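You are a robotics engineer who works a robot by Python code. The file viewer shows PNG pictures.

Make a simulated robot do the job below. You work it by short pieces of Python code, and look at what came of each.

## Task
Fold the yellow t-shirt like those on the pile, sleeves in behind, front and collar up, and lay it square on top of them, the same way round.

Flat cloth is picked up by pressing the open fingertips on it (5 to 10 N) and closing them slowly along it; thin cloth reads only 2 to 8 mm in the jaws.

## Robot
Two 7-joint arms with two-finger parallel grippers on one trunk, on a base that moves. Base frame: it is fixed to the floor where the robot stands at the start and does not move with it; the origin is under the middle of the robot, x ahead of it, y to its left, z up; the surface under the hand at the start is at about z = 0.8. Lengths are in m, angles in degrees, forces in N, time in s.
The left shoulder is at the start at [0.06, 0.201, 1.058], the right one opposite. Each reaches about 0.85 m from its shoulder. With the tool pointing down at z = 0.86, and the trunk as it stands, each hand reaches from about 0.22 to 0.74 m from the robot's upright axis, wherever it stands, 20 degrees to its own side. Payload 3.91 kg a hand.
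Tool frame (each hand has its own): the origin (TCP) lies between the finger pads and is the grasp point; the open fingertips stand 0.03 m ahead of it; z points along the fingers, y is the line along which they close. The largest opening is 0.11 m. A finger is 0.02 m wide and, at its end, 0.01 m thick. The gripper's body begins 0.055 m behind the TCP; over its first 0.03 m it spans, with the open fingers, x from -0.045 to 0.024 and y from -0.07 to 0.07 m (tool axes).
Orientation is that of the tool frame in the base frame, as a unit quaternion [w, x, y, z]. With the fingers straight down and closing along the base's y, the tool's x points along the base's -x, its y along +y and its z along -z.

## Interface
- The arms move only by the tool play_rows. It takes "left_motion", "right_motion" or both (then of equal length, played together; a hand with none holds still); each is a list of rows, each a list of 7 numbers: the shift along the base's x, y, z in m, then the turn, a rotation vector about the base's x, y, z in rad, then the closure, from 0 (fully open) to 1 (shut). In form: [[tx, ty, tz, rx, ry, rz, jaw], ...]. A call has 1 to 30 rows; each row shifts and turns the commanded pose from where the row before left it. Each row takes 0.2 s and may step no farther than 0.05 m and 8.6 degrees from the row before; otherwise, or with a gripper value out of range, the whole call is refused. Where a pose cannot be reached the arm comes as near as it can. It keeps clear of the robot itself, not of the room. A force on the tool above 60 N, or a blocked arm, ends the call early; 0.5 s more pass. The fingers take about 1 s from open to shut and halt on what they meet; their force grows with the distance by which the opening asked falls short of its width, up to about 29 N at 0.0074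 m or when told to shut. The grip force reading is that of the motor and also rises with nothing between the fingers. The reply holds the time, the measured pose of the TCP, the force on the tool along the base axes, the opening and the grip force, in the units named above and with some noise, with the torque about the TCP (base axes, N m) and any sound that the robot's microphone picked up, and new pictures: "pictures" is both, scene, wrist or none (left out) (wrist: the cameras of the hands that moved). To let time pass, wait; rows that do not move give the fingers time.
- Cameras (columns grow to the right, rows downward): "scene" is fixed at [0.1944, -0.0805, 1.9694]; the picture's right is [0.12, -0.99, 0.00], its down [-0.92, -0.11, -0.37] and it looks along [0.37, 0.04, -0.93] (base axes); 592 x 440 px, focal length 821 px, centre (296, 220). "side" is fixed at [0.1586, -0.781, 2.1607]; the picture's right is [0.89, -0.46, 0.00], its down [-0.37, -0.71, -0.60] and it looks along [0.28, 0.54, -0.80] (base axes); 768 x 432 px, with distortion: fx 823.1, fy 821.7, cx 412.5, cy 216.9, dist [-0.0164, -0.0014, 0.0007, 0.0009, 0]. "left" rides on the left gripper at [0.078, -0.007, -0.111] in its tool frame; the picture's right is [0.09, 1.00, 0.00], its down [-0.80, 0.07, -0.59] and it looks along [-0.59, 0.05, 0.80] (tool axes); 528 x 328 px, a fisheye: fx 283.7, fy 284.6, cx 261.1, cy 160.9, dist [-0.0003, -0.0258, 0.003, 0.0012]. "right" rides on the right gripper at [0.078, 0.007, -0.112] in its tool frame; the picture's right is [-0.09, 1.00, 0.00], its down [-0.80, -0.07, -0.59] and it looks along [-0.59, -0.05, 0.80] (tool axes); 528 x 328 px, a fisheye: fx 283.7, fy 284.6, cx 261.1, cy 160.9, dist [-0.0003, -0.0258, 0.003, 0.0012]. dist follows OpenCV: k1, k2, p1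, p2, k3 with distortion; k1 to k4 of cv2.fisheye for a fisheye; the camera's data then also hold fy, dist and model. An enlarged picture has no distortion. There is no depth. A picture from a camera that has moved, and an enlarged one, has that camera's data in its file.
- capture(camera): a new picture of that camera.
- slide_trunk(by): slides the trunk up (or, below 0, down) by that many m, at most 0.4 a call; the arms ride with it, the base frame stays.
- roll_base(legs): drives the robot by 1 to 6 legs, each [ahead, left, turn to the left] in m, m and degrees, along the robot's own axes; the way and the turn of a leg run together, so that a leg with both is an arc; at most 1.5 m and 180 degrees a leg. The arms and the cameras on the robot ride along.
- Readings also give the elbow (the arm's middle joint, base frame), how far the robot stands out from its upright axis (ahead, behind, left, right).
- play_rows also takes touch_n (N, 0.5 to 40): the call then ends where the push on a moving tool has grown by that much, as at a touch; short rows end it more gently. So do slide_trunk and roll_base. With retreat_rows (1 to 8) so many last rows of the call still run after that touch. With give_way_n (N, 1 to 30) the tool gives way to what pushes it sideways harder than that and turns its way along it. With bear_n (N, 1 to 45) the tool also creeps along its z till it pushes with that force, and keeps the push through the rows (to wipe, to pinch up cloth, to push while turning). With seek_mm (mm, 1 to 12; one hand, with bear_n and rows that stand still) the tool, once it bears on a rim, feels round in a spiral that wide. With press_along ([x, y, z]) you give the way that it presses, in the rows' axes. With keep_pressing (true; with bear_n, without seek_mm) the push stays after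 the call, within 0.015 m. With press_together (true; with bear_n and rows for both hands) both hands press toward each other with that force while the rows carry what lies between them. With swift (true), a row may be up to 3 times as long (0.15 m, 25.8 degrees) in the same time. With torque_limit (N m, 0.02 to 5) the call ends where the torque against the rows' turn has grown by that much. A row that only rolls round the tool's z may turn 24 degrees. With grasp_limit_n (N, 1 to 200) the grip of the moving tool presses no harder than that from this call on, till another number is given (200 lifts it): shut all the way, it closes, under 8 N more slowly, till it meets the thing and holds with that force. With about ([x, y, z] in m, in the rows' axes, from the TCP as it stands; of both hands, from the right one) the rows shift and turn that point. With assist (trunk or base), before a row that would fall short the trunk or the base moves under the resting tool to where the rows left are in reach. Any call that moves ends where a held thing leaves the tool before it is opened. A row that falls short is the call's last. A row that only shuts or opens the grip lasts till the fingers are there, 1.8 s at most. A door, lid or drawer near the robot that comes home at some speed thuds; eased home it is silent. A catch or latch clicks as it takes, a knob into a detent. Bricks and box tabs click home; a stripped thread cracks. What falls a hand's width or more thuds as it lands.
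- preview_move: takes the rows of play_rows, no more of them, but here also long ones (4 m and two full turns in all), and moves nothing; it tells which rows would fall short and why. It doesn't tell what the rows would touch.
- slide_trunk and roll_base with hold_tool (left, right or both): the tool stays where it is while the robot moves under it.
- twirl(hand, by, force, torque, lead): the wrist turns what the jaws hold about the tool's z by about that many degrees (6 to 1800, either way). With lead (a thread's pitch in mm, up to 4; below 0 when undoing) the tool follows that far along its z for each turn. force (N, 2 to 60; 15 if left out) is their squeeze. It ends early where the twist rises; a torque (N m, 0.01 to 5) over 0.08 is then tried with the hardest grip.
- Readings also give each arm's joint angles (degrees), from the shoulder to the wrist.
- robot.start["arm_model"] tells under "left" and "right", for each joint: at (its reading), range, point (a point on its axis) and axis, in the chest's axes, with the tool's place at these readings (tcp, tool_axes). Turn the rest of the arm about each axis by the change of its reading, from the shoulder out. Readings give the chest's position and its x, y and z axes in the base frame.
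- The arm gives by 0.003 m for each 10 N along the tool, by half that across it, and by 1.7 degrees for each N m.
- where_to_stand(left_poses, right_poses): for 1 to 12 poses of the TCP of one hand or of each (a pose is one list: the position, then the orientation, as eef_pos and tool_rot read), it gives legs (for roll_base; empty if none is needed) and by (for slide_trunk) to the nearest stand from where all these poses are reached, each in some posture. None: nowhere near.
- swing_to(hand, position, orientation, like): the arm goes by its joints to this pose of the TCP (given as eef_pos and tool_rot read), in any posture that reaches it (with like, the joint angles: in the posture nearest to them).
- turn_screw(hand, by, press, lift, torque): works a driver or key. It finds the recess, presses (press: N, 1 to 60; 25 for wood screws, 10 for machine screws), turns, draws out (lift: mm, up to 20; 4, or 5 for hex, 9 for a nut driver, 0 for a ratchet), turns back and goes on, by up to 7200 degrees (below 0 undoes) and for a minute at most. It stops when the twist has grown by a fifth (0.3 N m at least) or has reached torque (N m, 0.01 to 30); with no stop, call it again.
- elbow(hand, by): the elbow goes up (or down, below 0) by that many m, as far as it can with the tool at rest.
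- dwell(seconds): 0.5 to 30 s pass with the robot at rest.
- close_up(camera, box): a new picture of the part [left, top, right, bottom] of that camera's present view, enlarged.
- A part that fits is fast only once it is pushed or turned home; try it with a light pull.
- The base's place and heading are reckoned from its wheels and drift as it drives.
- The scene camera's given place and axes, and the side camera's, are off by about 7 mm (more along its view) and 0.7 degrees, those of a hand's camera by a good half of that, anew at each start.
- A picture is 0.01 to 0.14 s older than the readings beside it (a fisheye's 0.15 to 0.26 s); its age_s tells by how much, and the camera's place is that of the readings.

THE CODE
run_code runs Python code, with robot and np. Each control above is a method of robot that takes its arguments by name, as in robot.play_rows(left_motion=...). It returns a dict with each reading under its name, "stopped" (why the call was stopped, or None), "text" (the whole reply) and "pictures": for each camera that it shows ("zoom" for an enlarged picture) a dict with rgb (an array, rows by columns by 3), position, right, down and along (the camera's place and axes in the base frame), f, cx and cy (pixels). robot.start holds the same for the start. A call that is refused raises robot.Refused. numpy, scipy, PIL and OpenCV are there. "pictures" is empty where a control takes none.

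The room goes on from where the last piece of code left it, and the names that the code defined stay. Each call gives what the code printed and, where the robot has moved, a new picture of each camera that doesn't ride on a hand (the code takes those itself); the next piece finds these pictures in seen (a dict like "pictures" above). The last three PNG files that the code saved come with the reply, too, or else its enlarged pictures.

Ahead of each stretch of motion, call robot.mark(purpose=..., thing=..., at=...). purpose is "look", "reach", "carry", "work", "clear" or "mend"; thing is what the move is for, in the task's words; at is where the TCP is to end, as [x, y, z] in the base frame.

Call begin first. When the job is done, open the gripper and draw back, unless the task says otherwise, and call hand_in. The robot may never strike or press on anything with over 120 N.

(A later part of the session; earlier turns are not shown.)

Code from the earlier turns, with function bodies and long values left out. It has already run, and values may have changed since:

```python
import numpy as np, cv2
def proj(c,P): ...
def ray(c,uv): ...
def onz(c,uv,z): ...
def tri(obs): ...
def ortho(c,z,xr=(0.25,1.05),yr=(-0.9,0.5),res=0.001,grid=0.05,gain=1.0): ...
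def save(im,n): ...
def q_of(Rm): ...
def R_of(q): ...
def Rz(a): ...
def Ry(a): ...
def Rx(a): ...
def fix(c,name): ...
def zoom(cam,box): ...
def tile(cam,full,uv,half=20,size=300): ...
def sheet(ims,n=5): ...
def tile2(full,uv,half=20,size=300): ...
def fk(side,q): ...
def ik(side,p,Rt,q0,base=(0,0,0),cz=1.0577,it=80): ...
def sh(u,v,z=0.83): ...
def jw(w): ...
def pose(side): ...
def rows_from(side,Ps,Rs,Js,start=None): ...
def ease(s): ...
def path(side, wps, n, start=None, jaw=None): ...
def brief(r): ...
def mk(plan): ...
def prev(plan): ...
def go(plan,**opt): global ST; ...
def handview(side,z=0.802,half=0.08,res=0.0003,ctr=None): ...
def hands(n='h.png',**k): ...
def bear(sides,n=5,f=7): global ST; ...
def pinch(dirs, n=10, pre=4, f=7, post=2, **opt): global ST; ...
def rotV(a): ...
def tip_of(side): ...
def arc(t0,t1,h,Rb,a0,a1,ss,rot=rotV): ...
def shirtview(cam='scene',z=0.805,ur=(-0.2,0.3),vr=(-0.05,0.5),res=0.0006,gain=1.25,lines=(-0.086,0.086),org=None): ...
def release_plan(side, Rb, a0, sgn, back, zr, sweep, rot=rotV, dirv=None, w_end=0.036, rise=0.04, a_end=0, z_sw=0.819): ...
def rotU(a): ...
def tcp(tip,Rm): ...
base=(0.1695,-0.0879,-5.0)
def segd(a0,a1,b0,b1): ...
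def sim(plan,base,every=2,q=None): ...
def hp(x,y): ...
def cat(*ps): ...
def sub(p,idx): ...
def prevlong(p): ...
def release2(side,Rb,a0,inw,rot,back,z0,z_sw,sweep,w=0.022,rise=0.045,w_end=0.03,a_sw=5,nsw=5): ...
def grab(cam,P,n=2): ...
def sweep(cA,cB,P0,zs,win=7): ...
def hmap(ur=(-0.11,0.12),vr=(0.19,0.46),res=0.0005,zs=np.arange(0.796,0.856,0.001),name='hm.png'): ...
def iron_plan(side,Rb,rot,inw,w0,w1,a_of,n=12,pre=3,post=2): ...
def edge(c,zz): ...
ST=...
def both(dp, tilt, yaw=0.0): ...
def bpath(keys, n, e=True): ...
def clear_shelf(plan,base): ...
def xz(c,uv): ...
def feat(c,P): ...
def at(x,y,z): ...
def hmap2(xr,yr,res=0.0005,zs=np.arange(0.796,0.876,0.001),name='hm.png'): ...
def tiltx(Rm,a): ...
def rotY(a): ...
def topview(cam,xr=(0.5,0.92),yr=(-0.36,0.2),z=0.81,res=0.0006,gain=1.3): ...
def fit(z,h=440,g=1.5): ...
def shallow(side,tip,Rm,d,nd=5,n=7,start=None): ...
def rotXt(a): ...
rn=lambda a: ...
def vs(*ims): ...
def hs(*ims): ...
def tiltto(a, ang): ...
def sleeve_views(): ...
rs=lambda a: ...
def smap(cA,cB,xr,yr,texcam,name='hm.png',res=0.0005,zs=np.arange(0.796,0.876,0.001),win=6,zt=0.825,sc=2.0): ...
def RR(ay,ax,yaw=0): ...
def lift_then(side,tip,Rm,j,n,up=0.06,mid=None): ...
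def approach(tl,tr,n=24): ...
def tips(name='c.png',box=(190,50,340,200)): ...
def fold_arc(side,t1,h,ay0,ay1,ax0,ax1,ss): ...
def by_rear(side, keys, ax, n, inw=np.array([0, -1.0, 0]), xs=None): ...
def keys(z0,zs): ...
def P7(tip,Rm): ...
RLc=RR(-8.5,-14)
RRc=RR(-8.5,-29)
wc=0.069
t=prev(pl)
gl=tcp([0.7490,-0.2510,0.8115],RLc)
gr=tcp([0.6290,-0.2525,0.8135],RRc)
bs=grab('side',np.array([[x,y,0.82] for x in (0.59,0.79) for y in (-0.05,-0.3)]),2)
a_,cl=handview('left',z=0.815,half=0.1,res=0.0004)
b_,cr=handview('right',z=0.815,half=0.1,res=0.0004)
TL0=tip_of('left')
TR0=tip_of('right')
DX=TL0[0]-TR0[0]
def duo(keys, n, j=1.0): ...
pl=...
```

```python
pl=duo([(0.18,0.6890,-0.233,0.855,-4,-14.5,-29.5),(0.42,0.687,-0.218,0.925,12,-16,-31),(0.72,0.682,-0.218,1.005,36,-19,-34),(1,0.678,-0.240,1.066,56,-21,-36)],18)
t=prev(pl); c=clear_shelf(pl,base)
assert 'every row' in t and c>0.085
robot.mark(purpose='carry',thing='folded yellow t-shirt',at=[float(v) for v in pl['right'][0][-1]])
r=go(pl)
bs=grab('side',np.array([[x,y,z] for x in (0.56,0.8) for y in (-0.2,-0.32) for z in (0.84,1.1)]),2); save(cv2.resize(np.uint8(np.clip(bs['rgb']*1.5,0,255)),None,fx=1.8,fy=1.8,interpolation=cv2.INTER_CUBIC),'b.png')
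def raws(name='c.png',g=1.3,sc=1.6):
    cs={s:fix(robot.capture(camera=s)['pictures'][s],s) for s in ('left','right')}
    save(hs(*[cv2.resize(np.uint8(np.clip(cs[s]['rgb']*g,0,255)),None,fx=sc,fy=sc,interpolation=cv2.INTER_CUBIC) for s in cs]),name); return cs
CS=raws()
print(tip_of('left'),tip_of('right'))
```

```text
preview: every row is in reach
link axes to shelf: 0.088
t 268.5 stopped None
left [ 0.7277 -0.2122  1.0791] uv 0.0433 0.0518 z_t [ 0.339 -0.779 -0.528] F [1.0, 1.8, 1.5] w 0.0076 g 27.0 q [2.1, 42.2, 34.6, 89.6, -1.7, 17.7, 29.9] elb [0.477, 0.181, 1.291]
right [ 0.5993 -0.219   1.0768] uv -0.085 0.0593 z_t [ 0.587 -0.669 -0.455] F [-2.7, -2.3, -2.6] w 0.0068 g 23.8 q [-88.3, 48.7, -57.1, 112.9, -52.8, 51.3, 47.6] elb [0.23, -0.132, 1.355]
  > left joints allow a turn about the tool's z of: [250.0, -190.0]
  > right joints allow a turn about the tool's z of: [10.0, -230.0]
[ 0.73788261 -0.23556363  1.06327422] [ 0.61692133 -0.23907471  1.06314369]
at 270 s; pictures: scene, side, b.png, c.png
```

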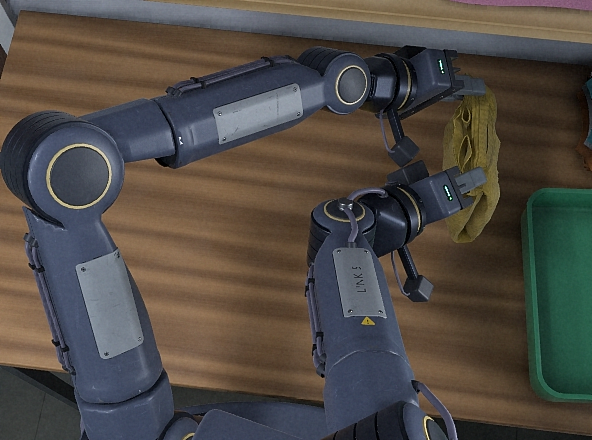

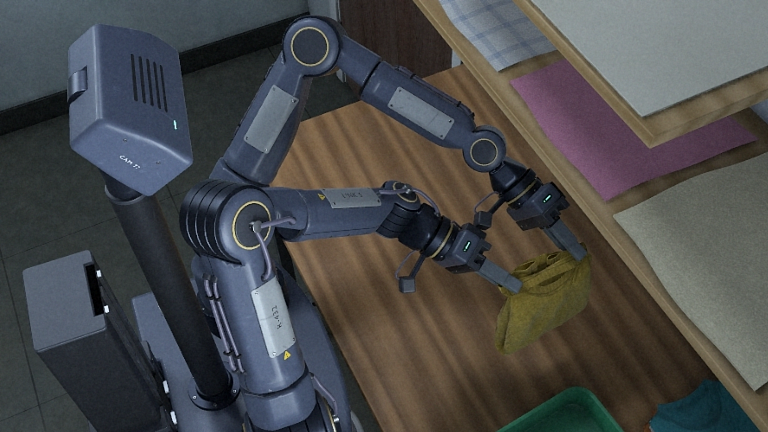

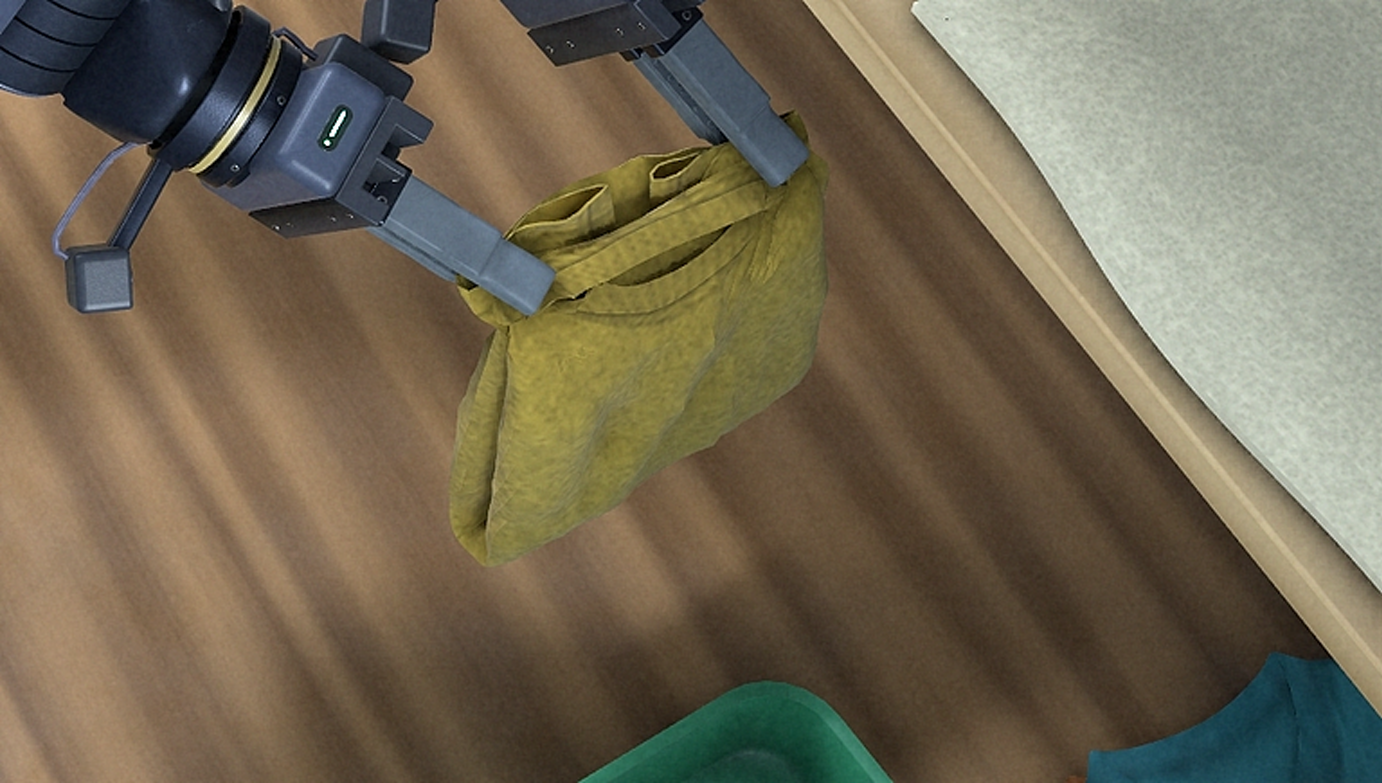

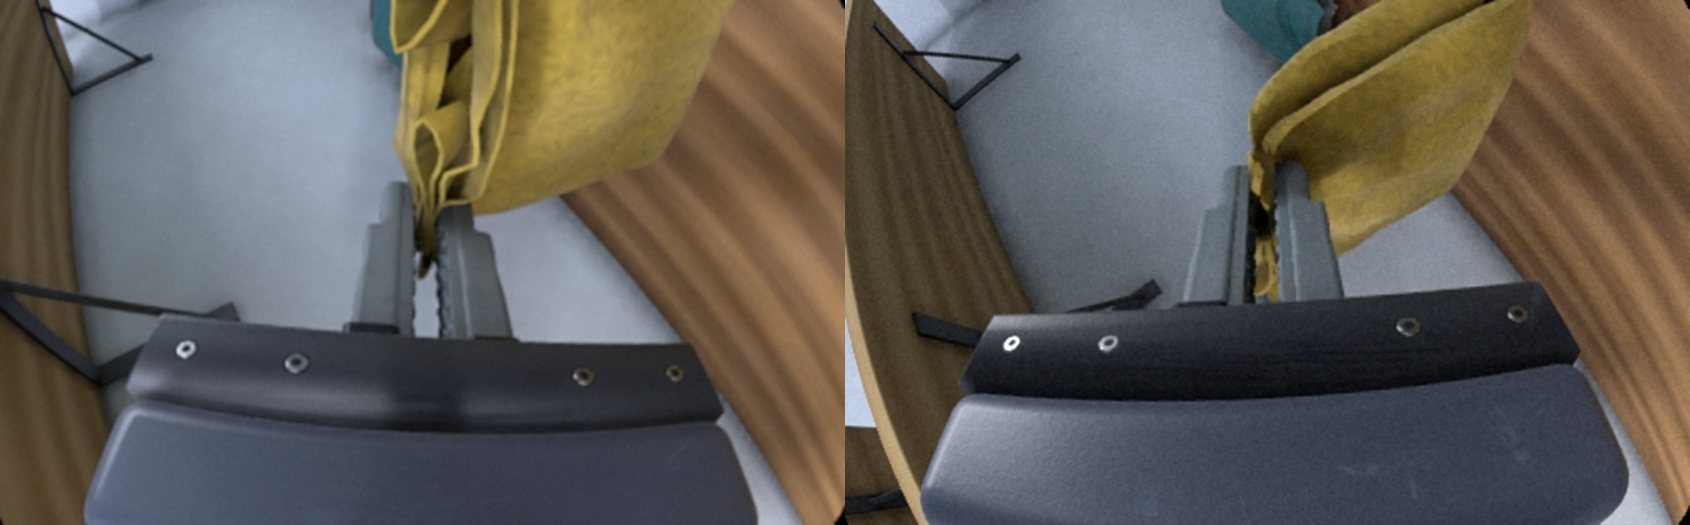

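```python
cam_l=CS['left']['position']; print('left cam',cam_l)
P=np.array([cam_l+d for d in ([-0.05,-0.05,-0.03],[0.05,0.05,0.03],[0.05,-0.05,0],[-0.05,0.05,0])])
a=grab('scene',P,2); b=grab('side',P,2)
save(hs(*[cv2.resize(np.uint8(np.clip(c['rgb']*1.6,0,255)),None,fx=1.3,fy=1.3,interpolation=cv2.INTER_CUBIC) for c in (a,b)]),'a.png')
print(ST['left_wrist_torque'],ST['right_wrist_torque'])
L_,R_=CS['left'],CS['right']
def lp(x,y): return np.array([x,y])/1.6
def rp(x,y): return np.array([x-845,y])/1.6
for nm,pa,pb in [('A wall bottom',(232,305),(1155,283)),('A shelf tip',(3,287),(918,322)),('B wall bottom',(150,57),(1017,56)),('B corner',(73,93),(955,107)),('B shelf tip',(45,10),(905,52))]:
    p,e=tri([(L_,lp(*pa)),(R_,rp(*pb))]); print(nm,p.round(3),e)
def onx(c,uv,x):
    d=ray(c,uv); return c['position']+d*(x-c['position'][0])/d[0]
for nm,c,uv in [('A bottom L',L_,lp(232,305)),('A bottom R',R_,rp(1155,283)),('A corner L',L_,lp(100,380)),('B bottom L',L_,lp(150,57)),('B bottom R',R_,rp(1017,56)),('B corner L',L_,lp(73,93)),('B corner R',R_,rp(955,107))]:
    print(nm,onx(c,uv,0.966).round(3))
```

```text
left cam [ 0.61490729 -0.15050919  1.1294451 ]
[0.11, 0.21, -0.34] [0.02, -0.22, 0.31]
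A wall bottom [ 0.963 -0.369  1.149] [array([-0.,  0.]), array([-0.,  0.])]
A shelf tip [ 0.932 -0.513  1.426] [array([-14.2,   0.2]), array([11.9, -4.8])]
B wall bottom [ 0.966 -0.878  1.151] [array([0.1, 0. ]), array([-0.1,  0. ])]
B corner [ 0.965 -0.876  1.296] [array([ 0.4, -0.1]), array([-0.3,  0.3])]
B shelf tip [ 0.805 -0.883  1.293] [array([ 0.2, -0. ]), array([-0.2,  0.1])]
A bottom L [ 0.966 -0.371  1.149]
A bottom R [ 0.966 -0.37   1.15 ]
A corner L [ 0.966 -0.361  1.296]
B bottom L [ 0.966 -0.879  1.151]
B bottom R [ 0.966 -0.878  1.151]
B corner L [ 0.966 -0.877  1.298]
B corner R [ 0.966 -0.876  1.295]
at 270 s; pictures: a.png
```

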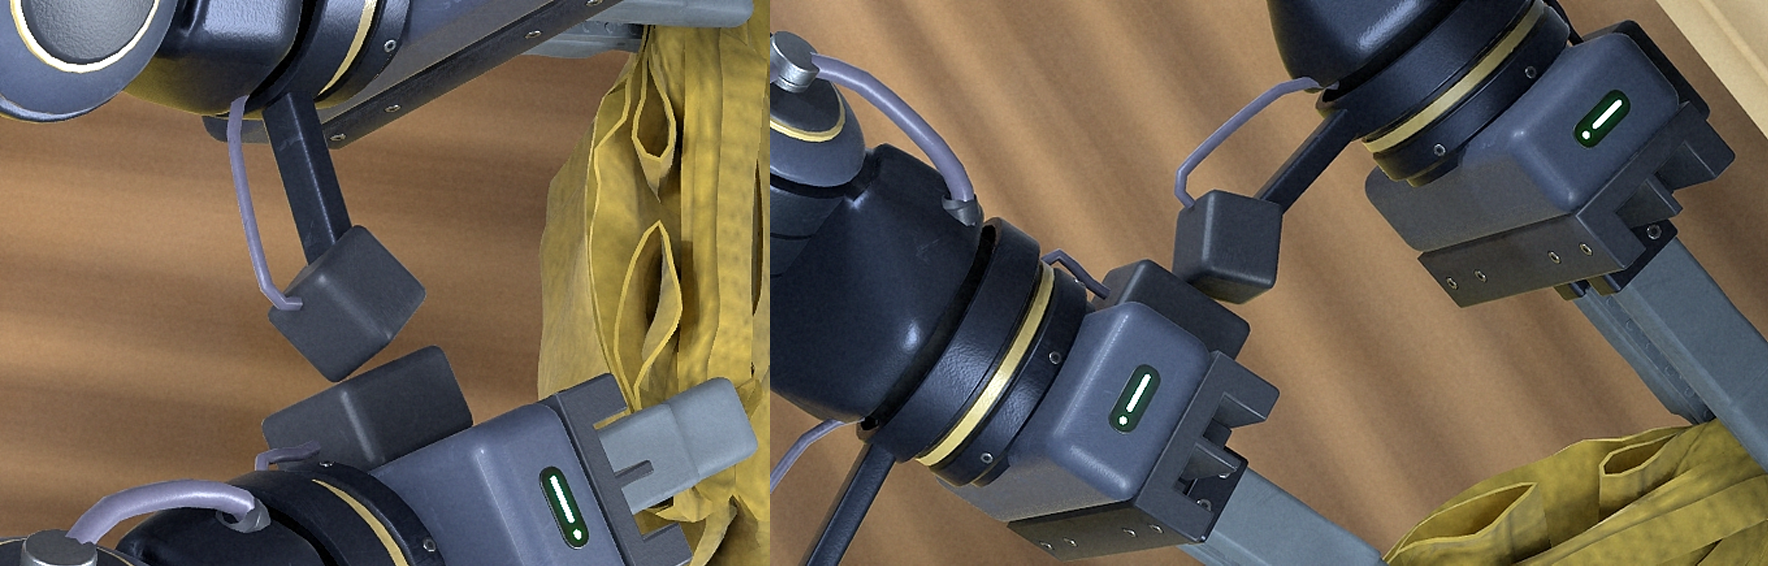

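```python
def boxpts(c,h,n=5):
    g=np.stack(np.meshgrid(*[np.linspace(-1,1,n)]*3,indexing='ij'),-1).reshape(-1,3); g=g[np.abs(g).max(1)==1]; return np.array(c)+g*np.array(h)
CAMAX={'left':np.array([[0.09,1,0],[-0.8,0.07,-0.59],[-0.59,0.05,0.8]]).T,'right':np.array([[-0.09,1,0],[-0.8,-0.07,-0.59],[-0.59,-0.05,0.8]]).T}
CAMP={'left':np.array([0.078,-0.007,-0.111]),'right':np.array([0.078,0.007,-0.112])}
def campts(s): return CAMP[s]+(CAMAX[s]@boxpts([0,0,-0.0135],[0.0145,0.0145,0.0145]).T).T
def sdbox(P,lo,hi):
    c=(np.array(lo)+hi)/2; h=(np.array(hi)-lo)/2; d=np.abs(P-c)-h
    return np.linalg.norm(np.maximum(d,0),axis=1)+np.minimum(d.max(1),0)
BODY=([-0.024,-0.07,-0.105],[0.024,0.07,-0.055]); SIDE=([-0.046,-0.024,-0.112],[-0.02,0.024,-0.062])
def sdhand(P):
    r=np.hypot(P[:,0],P[:,1])-0.042; dz=np.maximum(P[:,2]+0.105,-0.25-P[:,2]); cyl=np.hypot(np.maximum(r,0),np.maximum(dz,0))+np.minimum(np.maximum(r,dz),0)
    return np.minimum(np.minimum(sdbox(P,*BODY),sdbox(P,*SIDE)),cyl)
def handpts(s): return np.vstack([campts(s),boxpts((np.array(BODY[0])+BODY[1])/2,(np.array(BODY[1])-BODY[0])/2),boxpts((np.array(SIDE[0])+SIDE[1])/2,(np.array(SIDE[1])-SIDE[0])/2,3)])
def gap(pL,RL,pR,RRr):
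    W=pL+handpts('left')@RL.T; return sdhand((W-pR)@RRr).min()
def gaps(pl): return np.round([gap(pl['left'][0][k],pl['left'][1][k],pl['right'][0][k],pl['right'][1][k]) for k in range(len(pl['left'][0]))],3)
print('now',gap(*pose('left'),*pose('right')))
im=np.uint8(np.clip(a['rgb']*1.6,0,255)).copy(); im2=np.uint8(np.clip(b['rgb']*1.6,0,255)).copy()
for c_,i_ in ((a,im),(b,im2)):
    p,Q=pose('left')
    for u in proj(c_,p+campts('left')@Q.T): cv2.circle(i_,(int(u[0]),int(u[1])),1,(255,0,0),-1)
    p,Q=pose('right')
    for u in proj(c_,p+handpts('right')[98:]@Q.T): cv2.circle(i_,(int(u[0]),int(u[1])),1,(0,255,0),-1)
save(cv2.resize(hs(im,im2),None,fx=1.3,fy=1.3),'a.png')
def g4(al,xl,ar,xr): return round(gap(tcp([DX,0,0],RR(al,xl)),RR(al,xl),tcp([0,0,0],RR(ar,xr)),RR(ar,xr)),4)
print('clamp pose',g4(-8.5,-14,-8.5,-29))
for k in [(56,-21,56,-41),(60,-21,42,-37),(60,-21,36,-37),(60,-28,36,-43),(60,-28,32,-40),(60,-28,60,-52),(60,-28,40,-46),(50,-22,26,-37),(45,-20,20,-35),(40,-16,40,-36),(30,-14,30,-33),(10,-20,10,-40),(10,-20,-10,-36)]: print(k,g4(*k))
sc=grab('scene',np.array([[x,y,z] for x in (0.56,0.8) for y in (-0.2,-0.3) for z in (0.86,1.08)]),2)
save(cv2.resize(np.uint8(np.clip(sc['rgb']*1.5,0,255)),None,fx=2,fy=2,interpolation=cv2.INTER_CUBIC),'c.png')
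```

```text
now -0.006509364345860262
clamp pose -0.0051
(56, -21, 56, -41) -0.0037
(60, -21, 42, -37) -0.0073
(60, -21, 36, -37) -0.0036
(60, -28, 36, -43) -0.0068
(60, -28, 32, -40) -0.0073
(60, -28, 60, -52) -0.0005
(60, -28, 40, -46) -0.0055
(50, -22, 26, -37) -0.0046
(45, -20, 20, -35) -0.002
(40, -16, 40, -36) 0.0028
(30, -14, 30, -33) 0.0031
(10, -20, 10, -40) -0.0024
(10, -20, -10, -36) -0.0064
at 270 s; pictures: a.png, c.png
```

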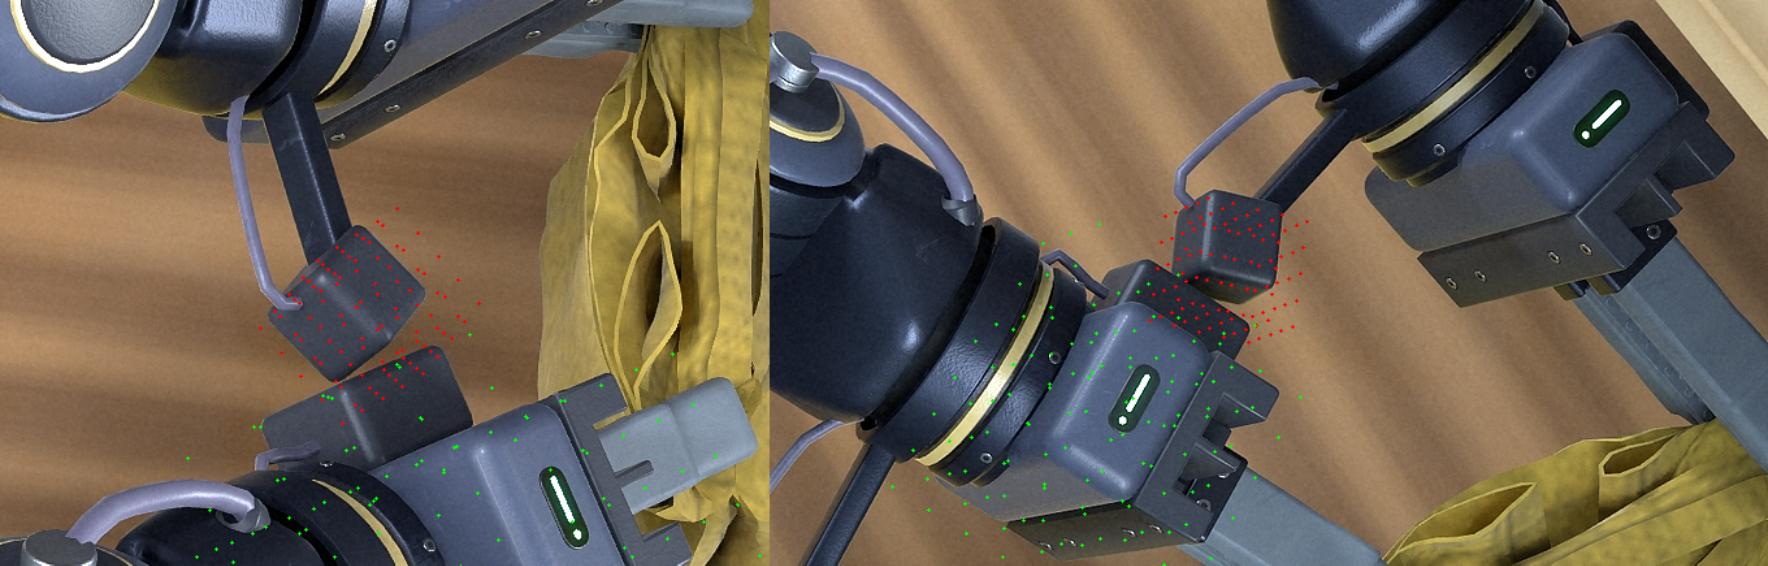

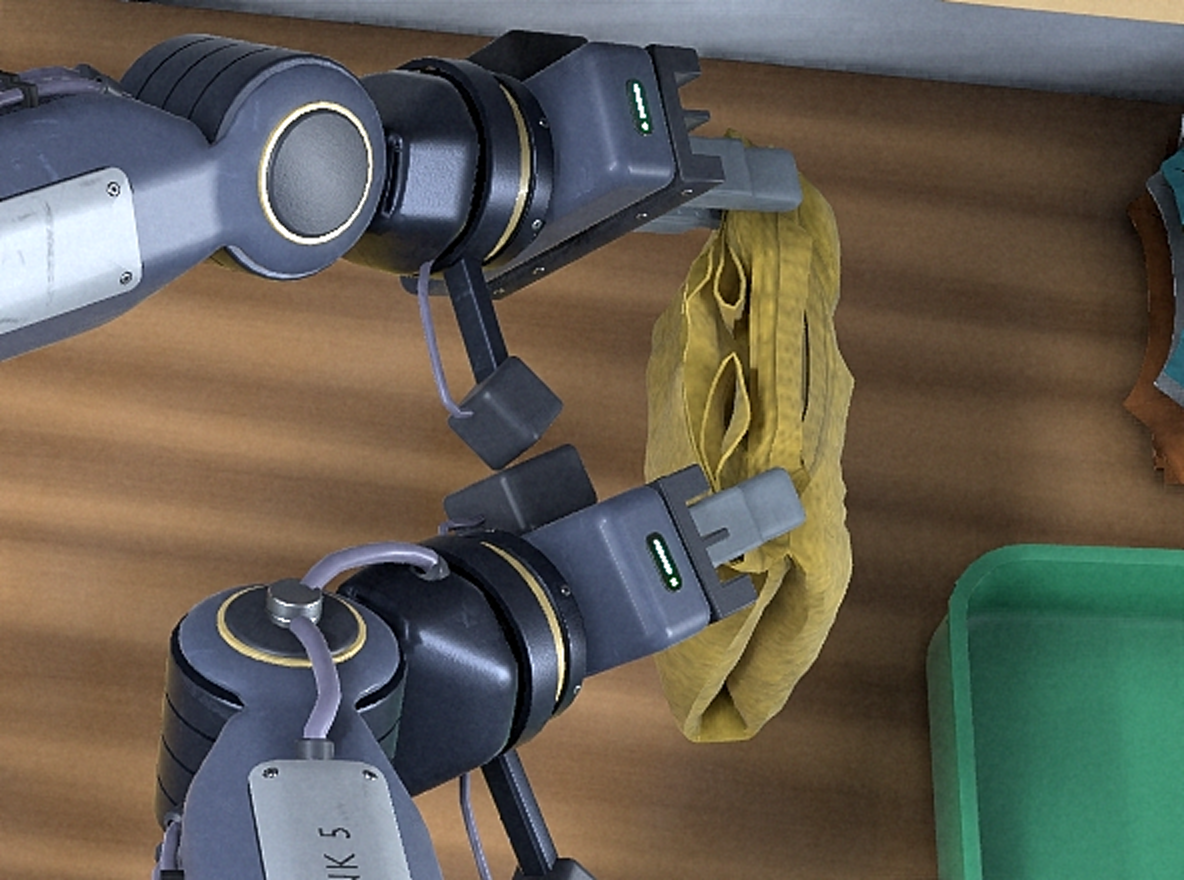

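```python
def campts(s): return CAMP[s]+(CAMAX[s]@boxpts([0,0,-0.0145],[0.012,0.012,0.012]).T).T
SIDE=([-0.046,-0.022,-0.122],[-0.02,0.022,-0.072])
def sdhand(P):
    r=np.hypot(P[:,0],P[:,1])-0.039; dz=np.maximum(P[:,2]+0.105,-0.25-P[:,2]); cyl=np.hypot(np.maximum(r,0),np.maximum(dz,0))+np.minimum(np.maximum(r,dz),0)
    return np.minimum(np.minimum(sdbox(P,*BODY),sdbox(P,*SIDE)),cyl)
G0=gap(*pose('left'),*pose('right')); print('now',G0,'commanded',g4(56,-21,56,-36),'clamp',g4(-8.5,-14,-8.5,-29))
for al,xl in ((56,-21),(62,-26),(52,-21),(42,-18)):
    print(al,xl)
    for ar in (al+15,al,al-10,al-20):
        print('   ',ar,[(xr,round(g4(al,xl,ar,xr)-G0,3)) for xr in range(xl-15,xl-31,-3)])
for nm,pa,pb in [('near bottom',(735,738),(487,563)),('near bottom2',(690,738),(455,525))]:
    print(nm,tri([(sc,np.array(pa)/2),(bs,np.array(pb)/1.8)]))
def ony(c,uv,y):
    d=ray(c,uv); return c['position']+d*(y-c['position'][1])/d[1]
for uv in [(487,563),(600,518),(715,445),(800,385),(822,330),(827,200),(790,112)]: print(uv,[ony(bs,np.array(uv)/1.8,y).round(3).tolist() for y in (-0.245,-0.26)])
print('left cam far corner',[onx(CS['left'],lp(655,162),x).round(3) for x in (0.75,0.76,0.77)])
```

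```text
now -0.003450730080940422 commanded -0.0045 clamp -0.002
56 -21
    71 [(-36, np.float64(0.006)), (-39, np.float64(0.007)), (-42, np.float64(0.007)), (-45, np.float64(0.01)), (-48, np.float64(0.016)), (-51, np.float64(0.021))]
    56 [(-36, np.float64(-0.001)), (-39, np.float64(0.001)), (-42, np.float64(0.005)), (-45, np.float64(0.01)), (-48, np.float64(0.016)), (-51, np.float64(0.022))]
    46 [(-36, np.float64(-0.002)), (-39, np.float64(0.001)), (-42, np.float64(0.005)), (-45, np.float64(0.01)), (-48, np.float64(0.015)), (-51, np.float64(0.021))]
    36 [(-36, np.float64(-0.001)), (-39, np.float64(0.002)), (-42, np.float64(0.006)), (-45, np.float64(0.011)), (-48, np.float64(0.017)), (-51, np.float64(0.023))]
62 -26
    77 [(-41, np.float64(0.005)), (-44, np.float64(0.007)), (-47, np.float64(0.01)), (-50, np.float64(0.014)), (-53, np.float64(0.017)), (-56, np.float64(0.021))]
    62 [(-41, np.float64(0.003)), (-44, np.float64(0.005)), (-47, np.float64(0.009)), (-50, np.float64(0.013)), (-53, np.float64(0.016)), (-56, np.float64(0.02))]
    52 [(-41, np.float64(0.002)), (-44, np.float64(0.006)), (-47, np.float64(0.009)), (-50, np.float64(0.013)), (-53, np.float64(0.017)), (-56, np.float64(0.02))]
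    42 [(-41, np.float64(0.003)), (-44, np.float64(0.007)), (-47, np.float64(0.01)), (-50, np.float64(0.013)), (-53, np.float64(0.017)), (-56, np.float64(0.022))]
52 -21
    67 [(-36, np.float64(0.006)), (-39, np.float64(0.007)), (-42, np.float64(0.007)), (-45, np.float64(0.01)), (-48, np.float64(0.016)), (-51, np.float64(0.021))]
    52 [(-36, np.float64(-0.001)), (-39, np.float64(0.001)), (-42, np.float64(0.005)), (-45, np.float64(0.01)), (-48, np.float64(0.016)), (-51, np.float64(0.022))]
    42 [(-36, np.float64(-0.002)), (-39, np.float64(0.001)), (-42, np.float64(0.005)), (-45, np.float64(0.01)), (-48, np.float64(0.015)), (-51, np.float64(0.021))]
    32 [(-36, np.float64(-0.001)), (-39, np.float64(0.002)), (-42, np.float64(0.006)), (-45, np.float64(0.011)), (-48, np.float64(0.017)), (-51, np.float64(0.023))]
42 -18
    57 [(-33, np.float64(0.007)), (-36, np.float64(0.007)), (-39, np.float64(0.009)), (-42, np.float64(0.013)), (-45, np.float64(0.018)), (-48, np.float64(0.024))]
    42 [(-33, np.float64(-0.003)), (-36, np.float64(0.003)), (-39, np.float64(0.009)), (-42, np.float64(0.014)), (-45, np.float64(0.02)), (-48, np.float64(0.025))]
    32 [(-33, np.float64(-0.002)), (-36, np.float64(0.003)), (-39, np.float64(0.007)), (-42, np.float64(0.013)), (-45, np.float64(0.018)), (-48, np.float64(0.024))]
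    22 [(-33, np.float64(0.001)), (-36, np.float64(0.005)), (-39, np.float64(0.01)), (-42, np.float64(0.015)), (-45, np.float64(0.02)), (-48, np.float64(0.026))]
near bottom (array([ 0.60240233, -0.25736782,  0.88745503]), [array([ 0.1, -1.5]), array([-1. ,  0.7])])
near bottom2 (array([ 0.59680431, -0.23873046,  0.89634393]), [array([ 0.1, -1.1]), array([-0.7,  0.5])])
(487, 563) [[0.614, -0.245, 0.858], [0.601, -0.26, 0.894]]
(600, 518) [[0.675, -0.245, 0.848], [0.66, -0.26, 0.885]]
(715, 445) [[0.734, -0.245, 0.866], [0.718, -0.26, 0.903]]
(800, 385) [[0.776, -0.245, 0.886], [0.759, -0.26, 0.922]]
(822, 330) [[0.779, -0.245, 0.931], [0.762, -0.26, 0.966]]
(827, 200) [[0.758, -0.245, 1.048], [0.741, -0.26, 1.08]]
(790, 112) [[0.723, -0.245, 1.133], [0.707, -0.26, 1.162]]
left cam far corner [array([ 0.75 , -0.211,  0.931]), array([ 0.76 , -0.215,  0.916]), array([ 0.77 , -0.22 ,  0.902])]
at 270 s; pictures: none, as the robot has not moved
```

```python
def duo(keys,n,j=1.0,dx=None):
    # keys: (t, x of mid point, y, z, left lean to +y, left side lean, right lean to +y, right side lean)
    out={}; dx=DX if dx is None else dx
    for s,sg,c in (('left',1,4),('right',-1,6)):
        out[s]=path(s,[(k[0],tcp([k[1]+sg*dx/2,k[2],k[3]],RR(k[c],k[c+1])),RR(k[c],k[c+1]),j) for k in keys],n)
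    return out
pl=duo([(1,0.685,-0.275,1.062,58,-22,50,-45)],6)
t=prev(pl); c=clear_shelf(pl,base); print(gaps(pl)-G0)
assert 'every row' in t and c>0.085
robot.mark(purpose='carry',thing='folded yellow t-shirt',at=[float(v) for v in pl['right'][0][-1]])
r=go(pl)
print(ST['left_wrist_torque'],ST['right_wrist_torque'],ST['stands out'])
P=np.array([[x,y,z] for x in (0.5,0.8) for y in (-0.15,-0.34) for z in (0.87,1.12)])
a=grab('scene',P,1); b=grab('side',P,1)
save(hs(*[cv2.resize(np.uint8(np.clip(c['rgb']*1.6,0,255)),None,fx=1.4,fy=1.4,interpolation=cv2.INTER_CUBIC) for c in (a,b)]),'a.png')
```

```text
preview: every row is in reach
link axes to shelf: 0.094
[0.00045073 0.00245073 0.00345073 0.00445073 0.00645073 0.00845073]
t 272.5 stopped None
left [ 0.7328 -0.2542  1.0752] uv 0.0437 0.0095 z_t [ 0.384 -0.784 -0.488] F [-1.0, 1.1, 0.1] w 0.0076 g 27.2 q [-5.3, 45.5, 30.0, 87.3, -1.7, 11.0, 33.1] elb [0.488, 0.147, 1.288]
right [ 0.6049 -0.259   1.0752] uv -0.0839 0.019 z_t [ 0.703 -0.546 -0.456] F [-0.4, -1.5, -1.5] w 0.0068 g 23.8 q [-91.5, 45.3, -67.6, 123.1, -67.7, 33.8, 60.4] elb [0.215, -0.149, 1.364]
  > left joints allow a turn about the tool's z of: [260.0, -190.0]
  > right joints allow a turn about the tool's z of: [0.0, -240.0]
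[0.04, -0.05, -0.09] [0.03, -0.07, 0.09] [0.6, 0.29, 0.34, 0.29]
at 273 s; pictures: scene, side, a.png
```

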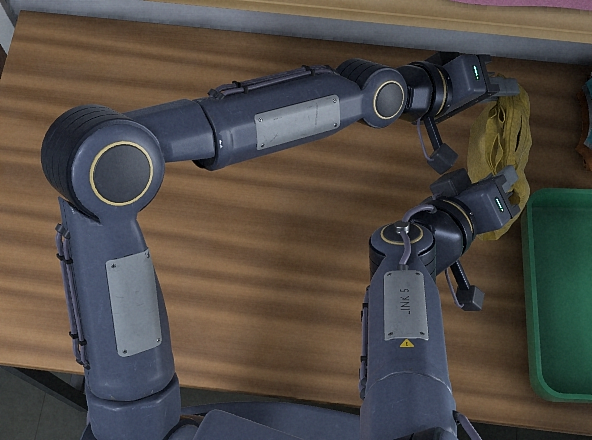

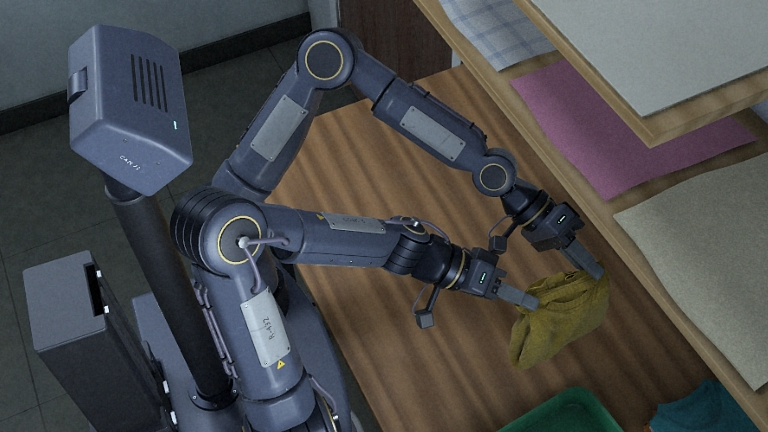

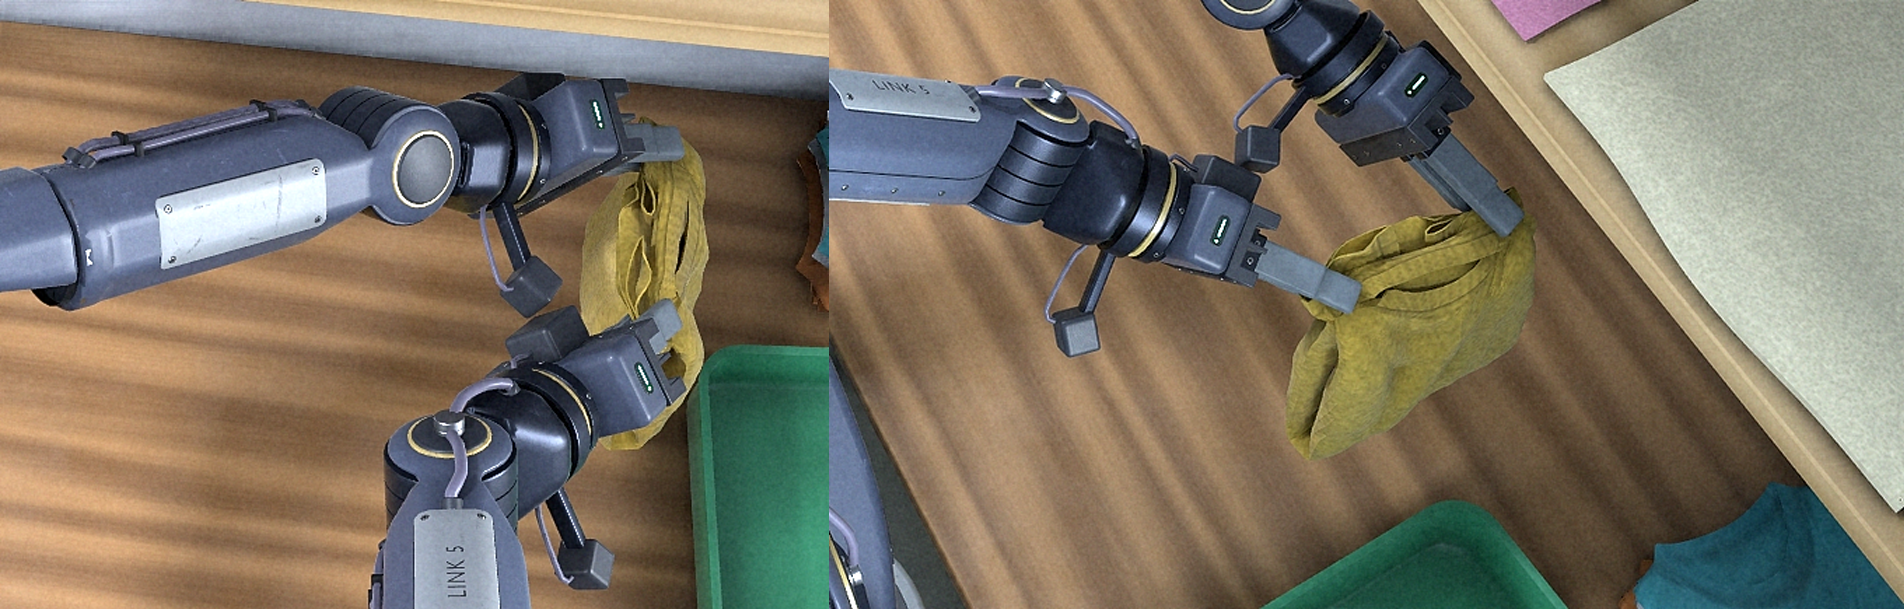

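```python
p,_=pose('right')
robot.mark(purpose='carry',thing='folded yellow t-shirt',at=[float(p[0]),float(p[1]-0.32),float(p[2])])
ST=robot.roll_base(legs=[[0.025,-0.317,0]]); brief(ST); print(ST['robot x, y, heading'],ST['chest position'],ST['chest axes'])
CS=raws()
print(tip_of('left'),tip_of('right'))
```

```text
t 275.4 stopped None
left [ 0.732  -0.5619  1.0751] uv 0.0086 -0.2962 z_t [ 0.391 -0.78  -0.489] F [-0.7, 0.7, 0.1] w 0.0076 g 26.8 q [-5.5, 45.5, 29.7, 87.3, -1.6, 11.0, 33.2] elb [0.484, -0.162, 1.289]
right [ 0.6038 -0.5674  1.0754] uv -0.1194 -0.2874 z_t [ 0.708 -0.541 -0.455] F [-0.8, -1.3, -1.3] w 0.0068 g 23.0 q [-91.6, 45.3, -67.7, 123.2, -67.8, 33.8, 60.4] elb [0.213, -0.46, 1.364]
[0.1642, -0.3937, -4.6] [0.1662, -0.3982, 1.0579] [[0.9967, -0.0811, -0.0018], [0.0811, 0.9967, -0.0001], [0.0018, -0.0001, 1.0]]
[ 0.74371946 -0.58530147  1.06043625] [ 0.62503153 -0.58362396  1.06176163]
at 277 s; pictures: scene, side, c.png
```

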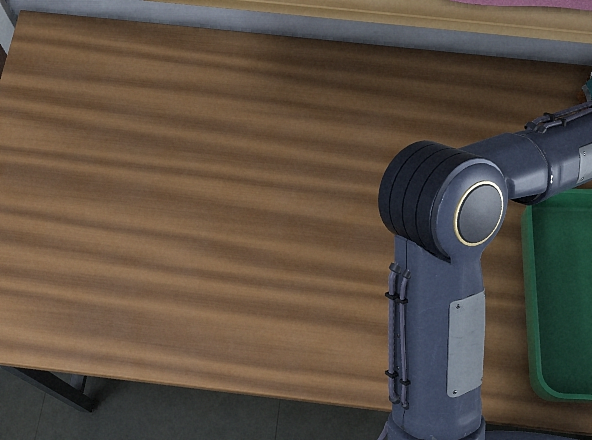

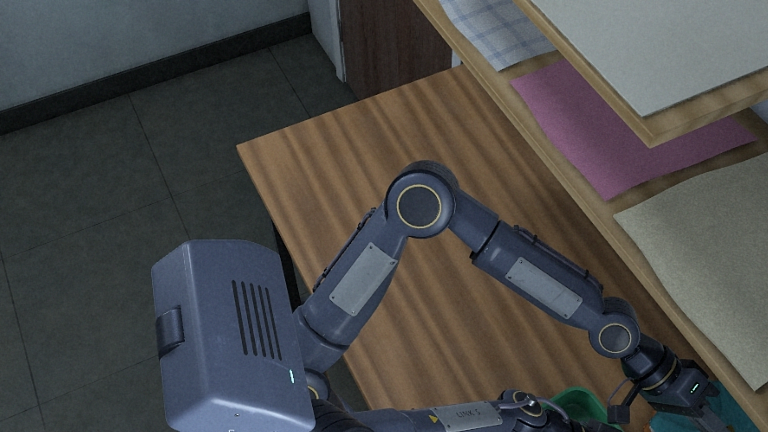

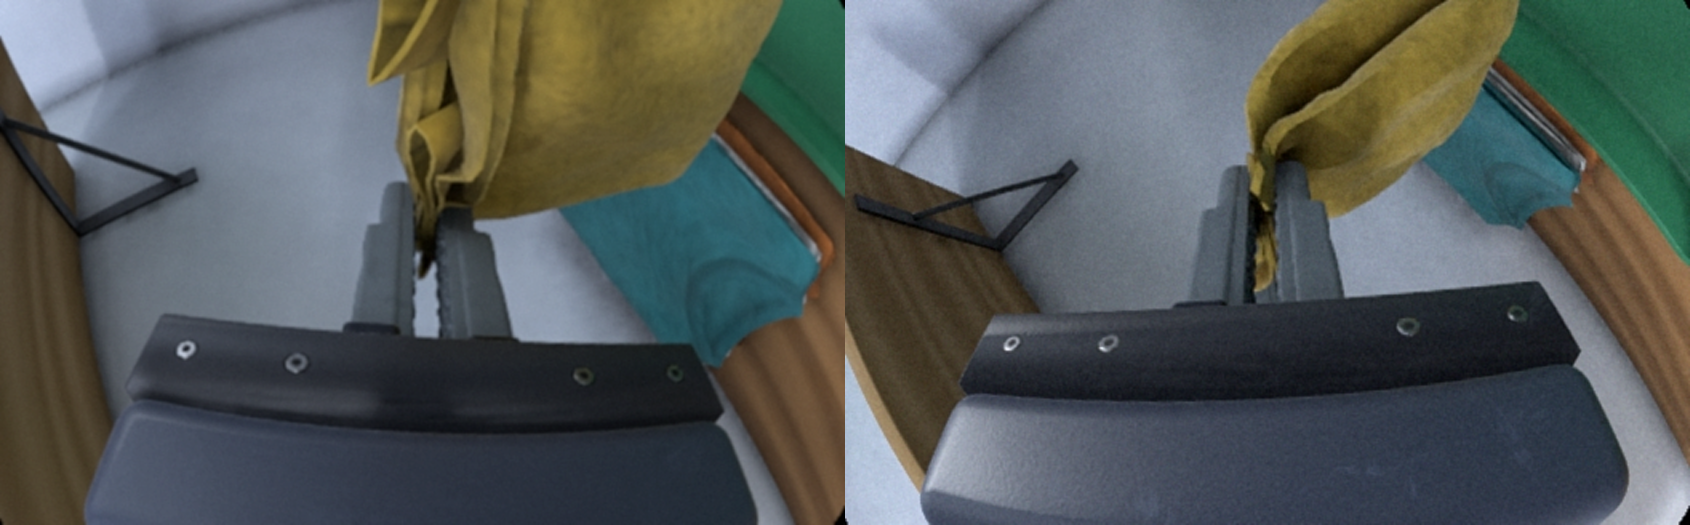

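```python
base=(0.1662,-0.3982,-4.65)
L_,R_=CS['left'],CS['right']
for nm,pa,pb in [('B wall bottom',(196,174),(1074,164)),('B corner',(82,232),(1000,247))]:
    p,e=tri([(L_,lp(*pa)),(R_,rp(*pb))]); print(nm,p.round(3),e)
zl=fix(zoom('left',[335,60,528,253]),'left'); zr=fix(zoom('right',[345,10,495,160]),'right')
save(hs(*[cv2.resize(np.uint8(np.clip(z['rgb']*1.6,0,255)),None,fx=1.7,fy=1.7,interpolation=cv2.INTER_CUBIC) for z in (zl,zr)]),'c.png')
save(hs(*[ortho(z,0.845,(0.72,0.98),(-0.70,-0.38),0.0004,grid=0.02,gain=1.6) for z in (zl,zr)]),'a.png')
```

```text
B wall bottom [ 0.964 -0.867  1.148] [array([-0.2,  0.1]), array([ 0.2, -0.1])]
B corner [ 0.968 -0.866  1.297] [array([-0.5,  0.3]), array([ 0.3, -0.4])]
at 277 s; pictures: c.png, a.png
```

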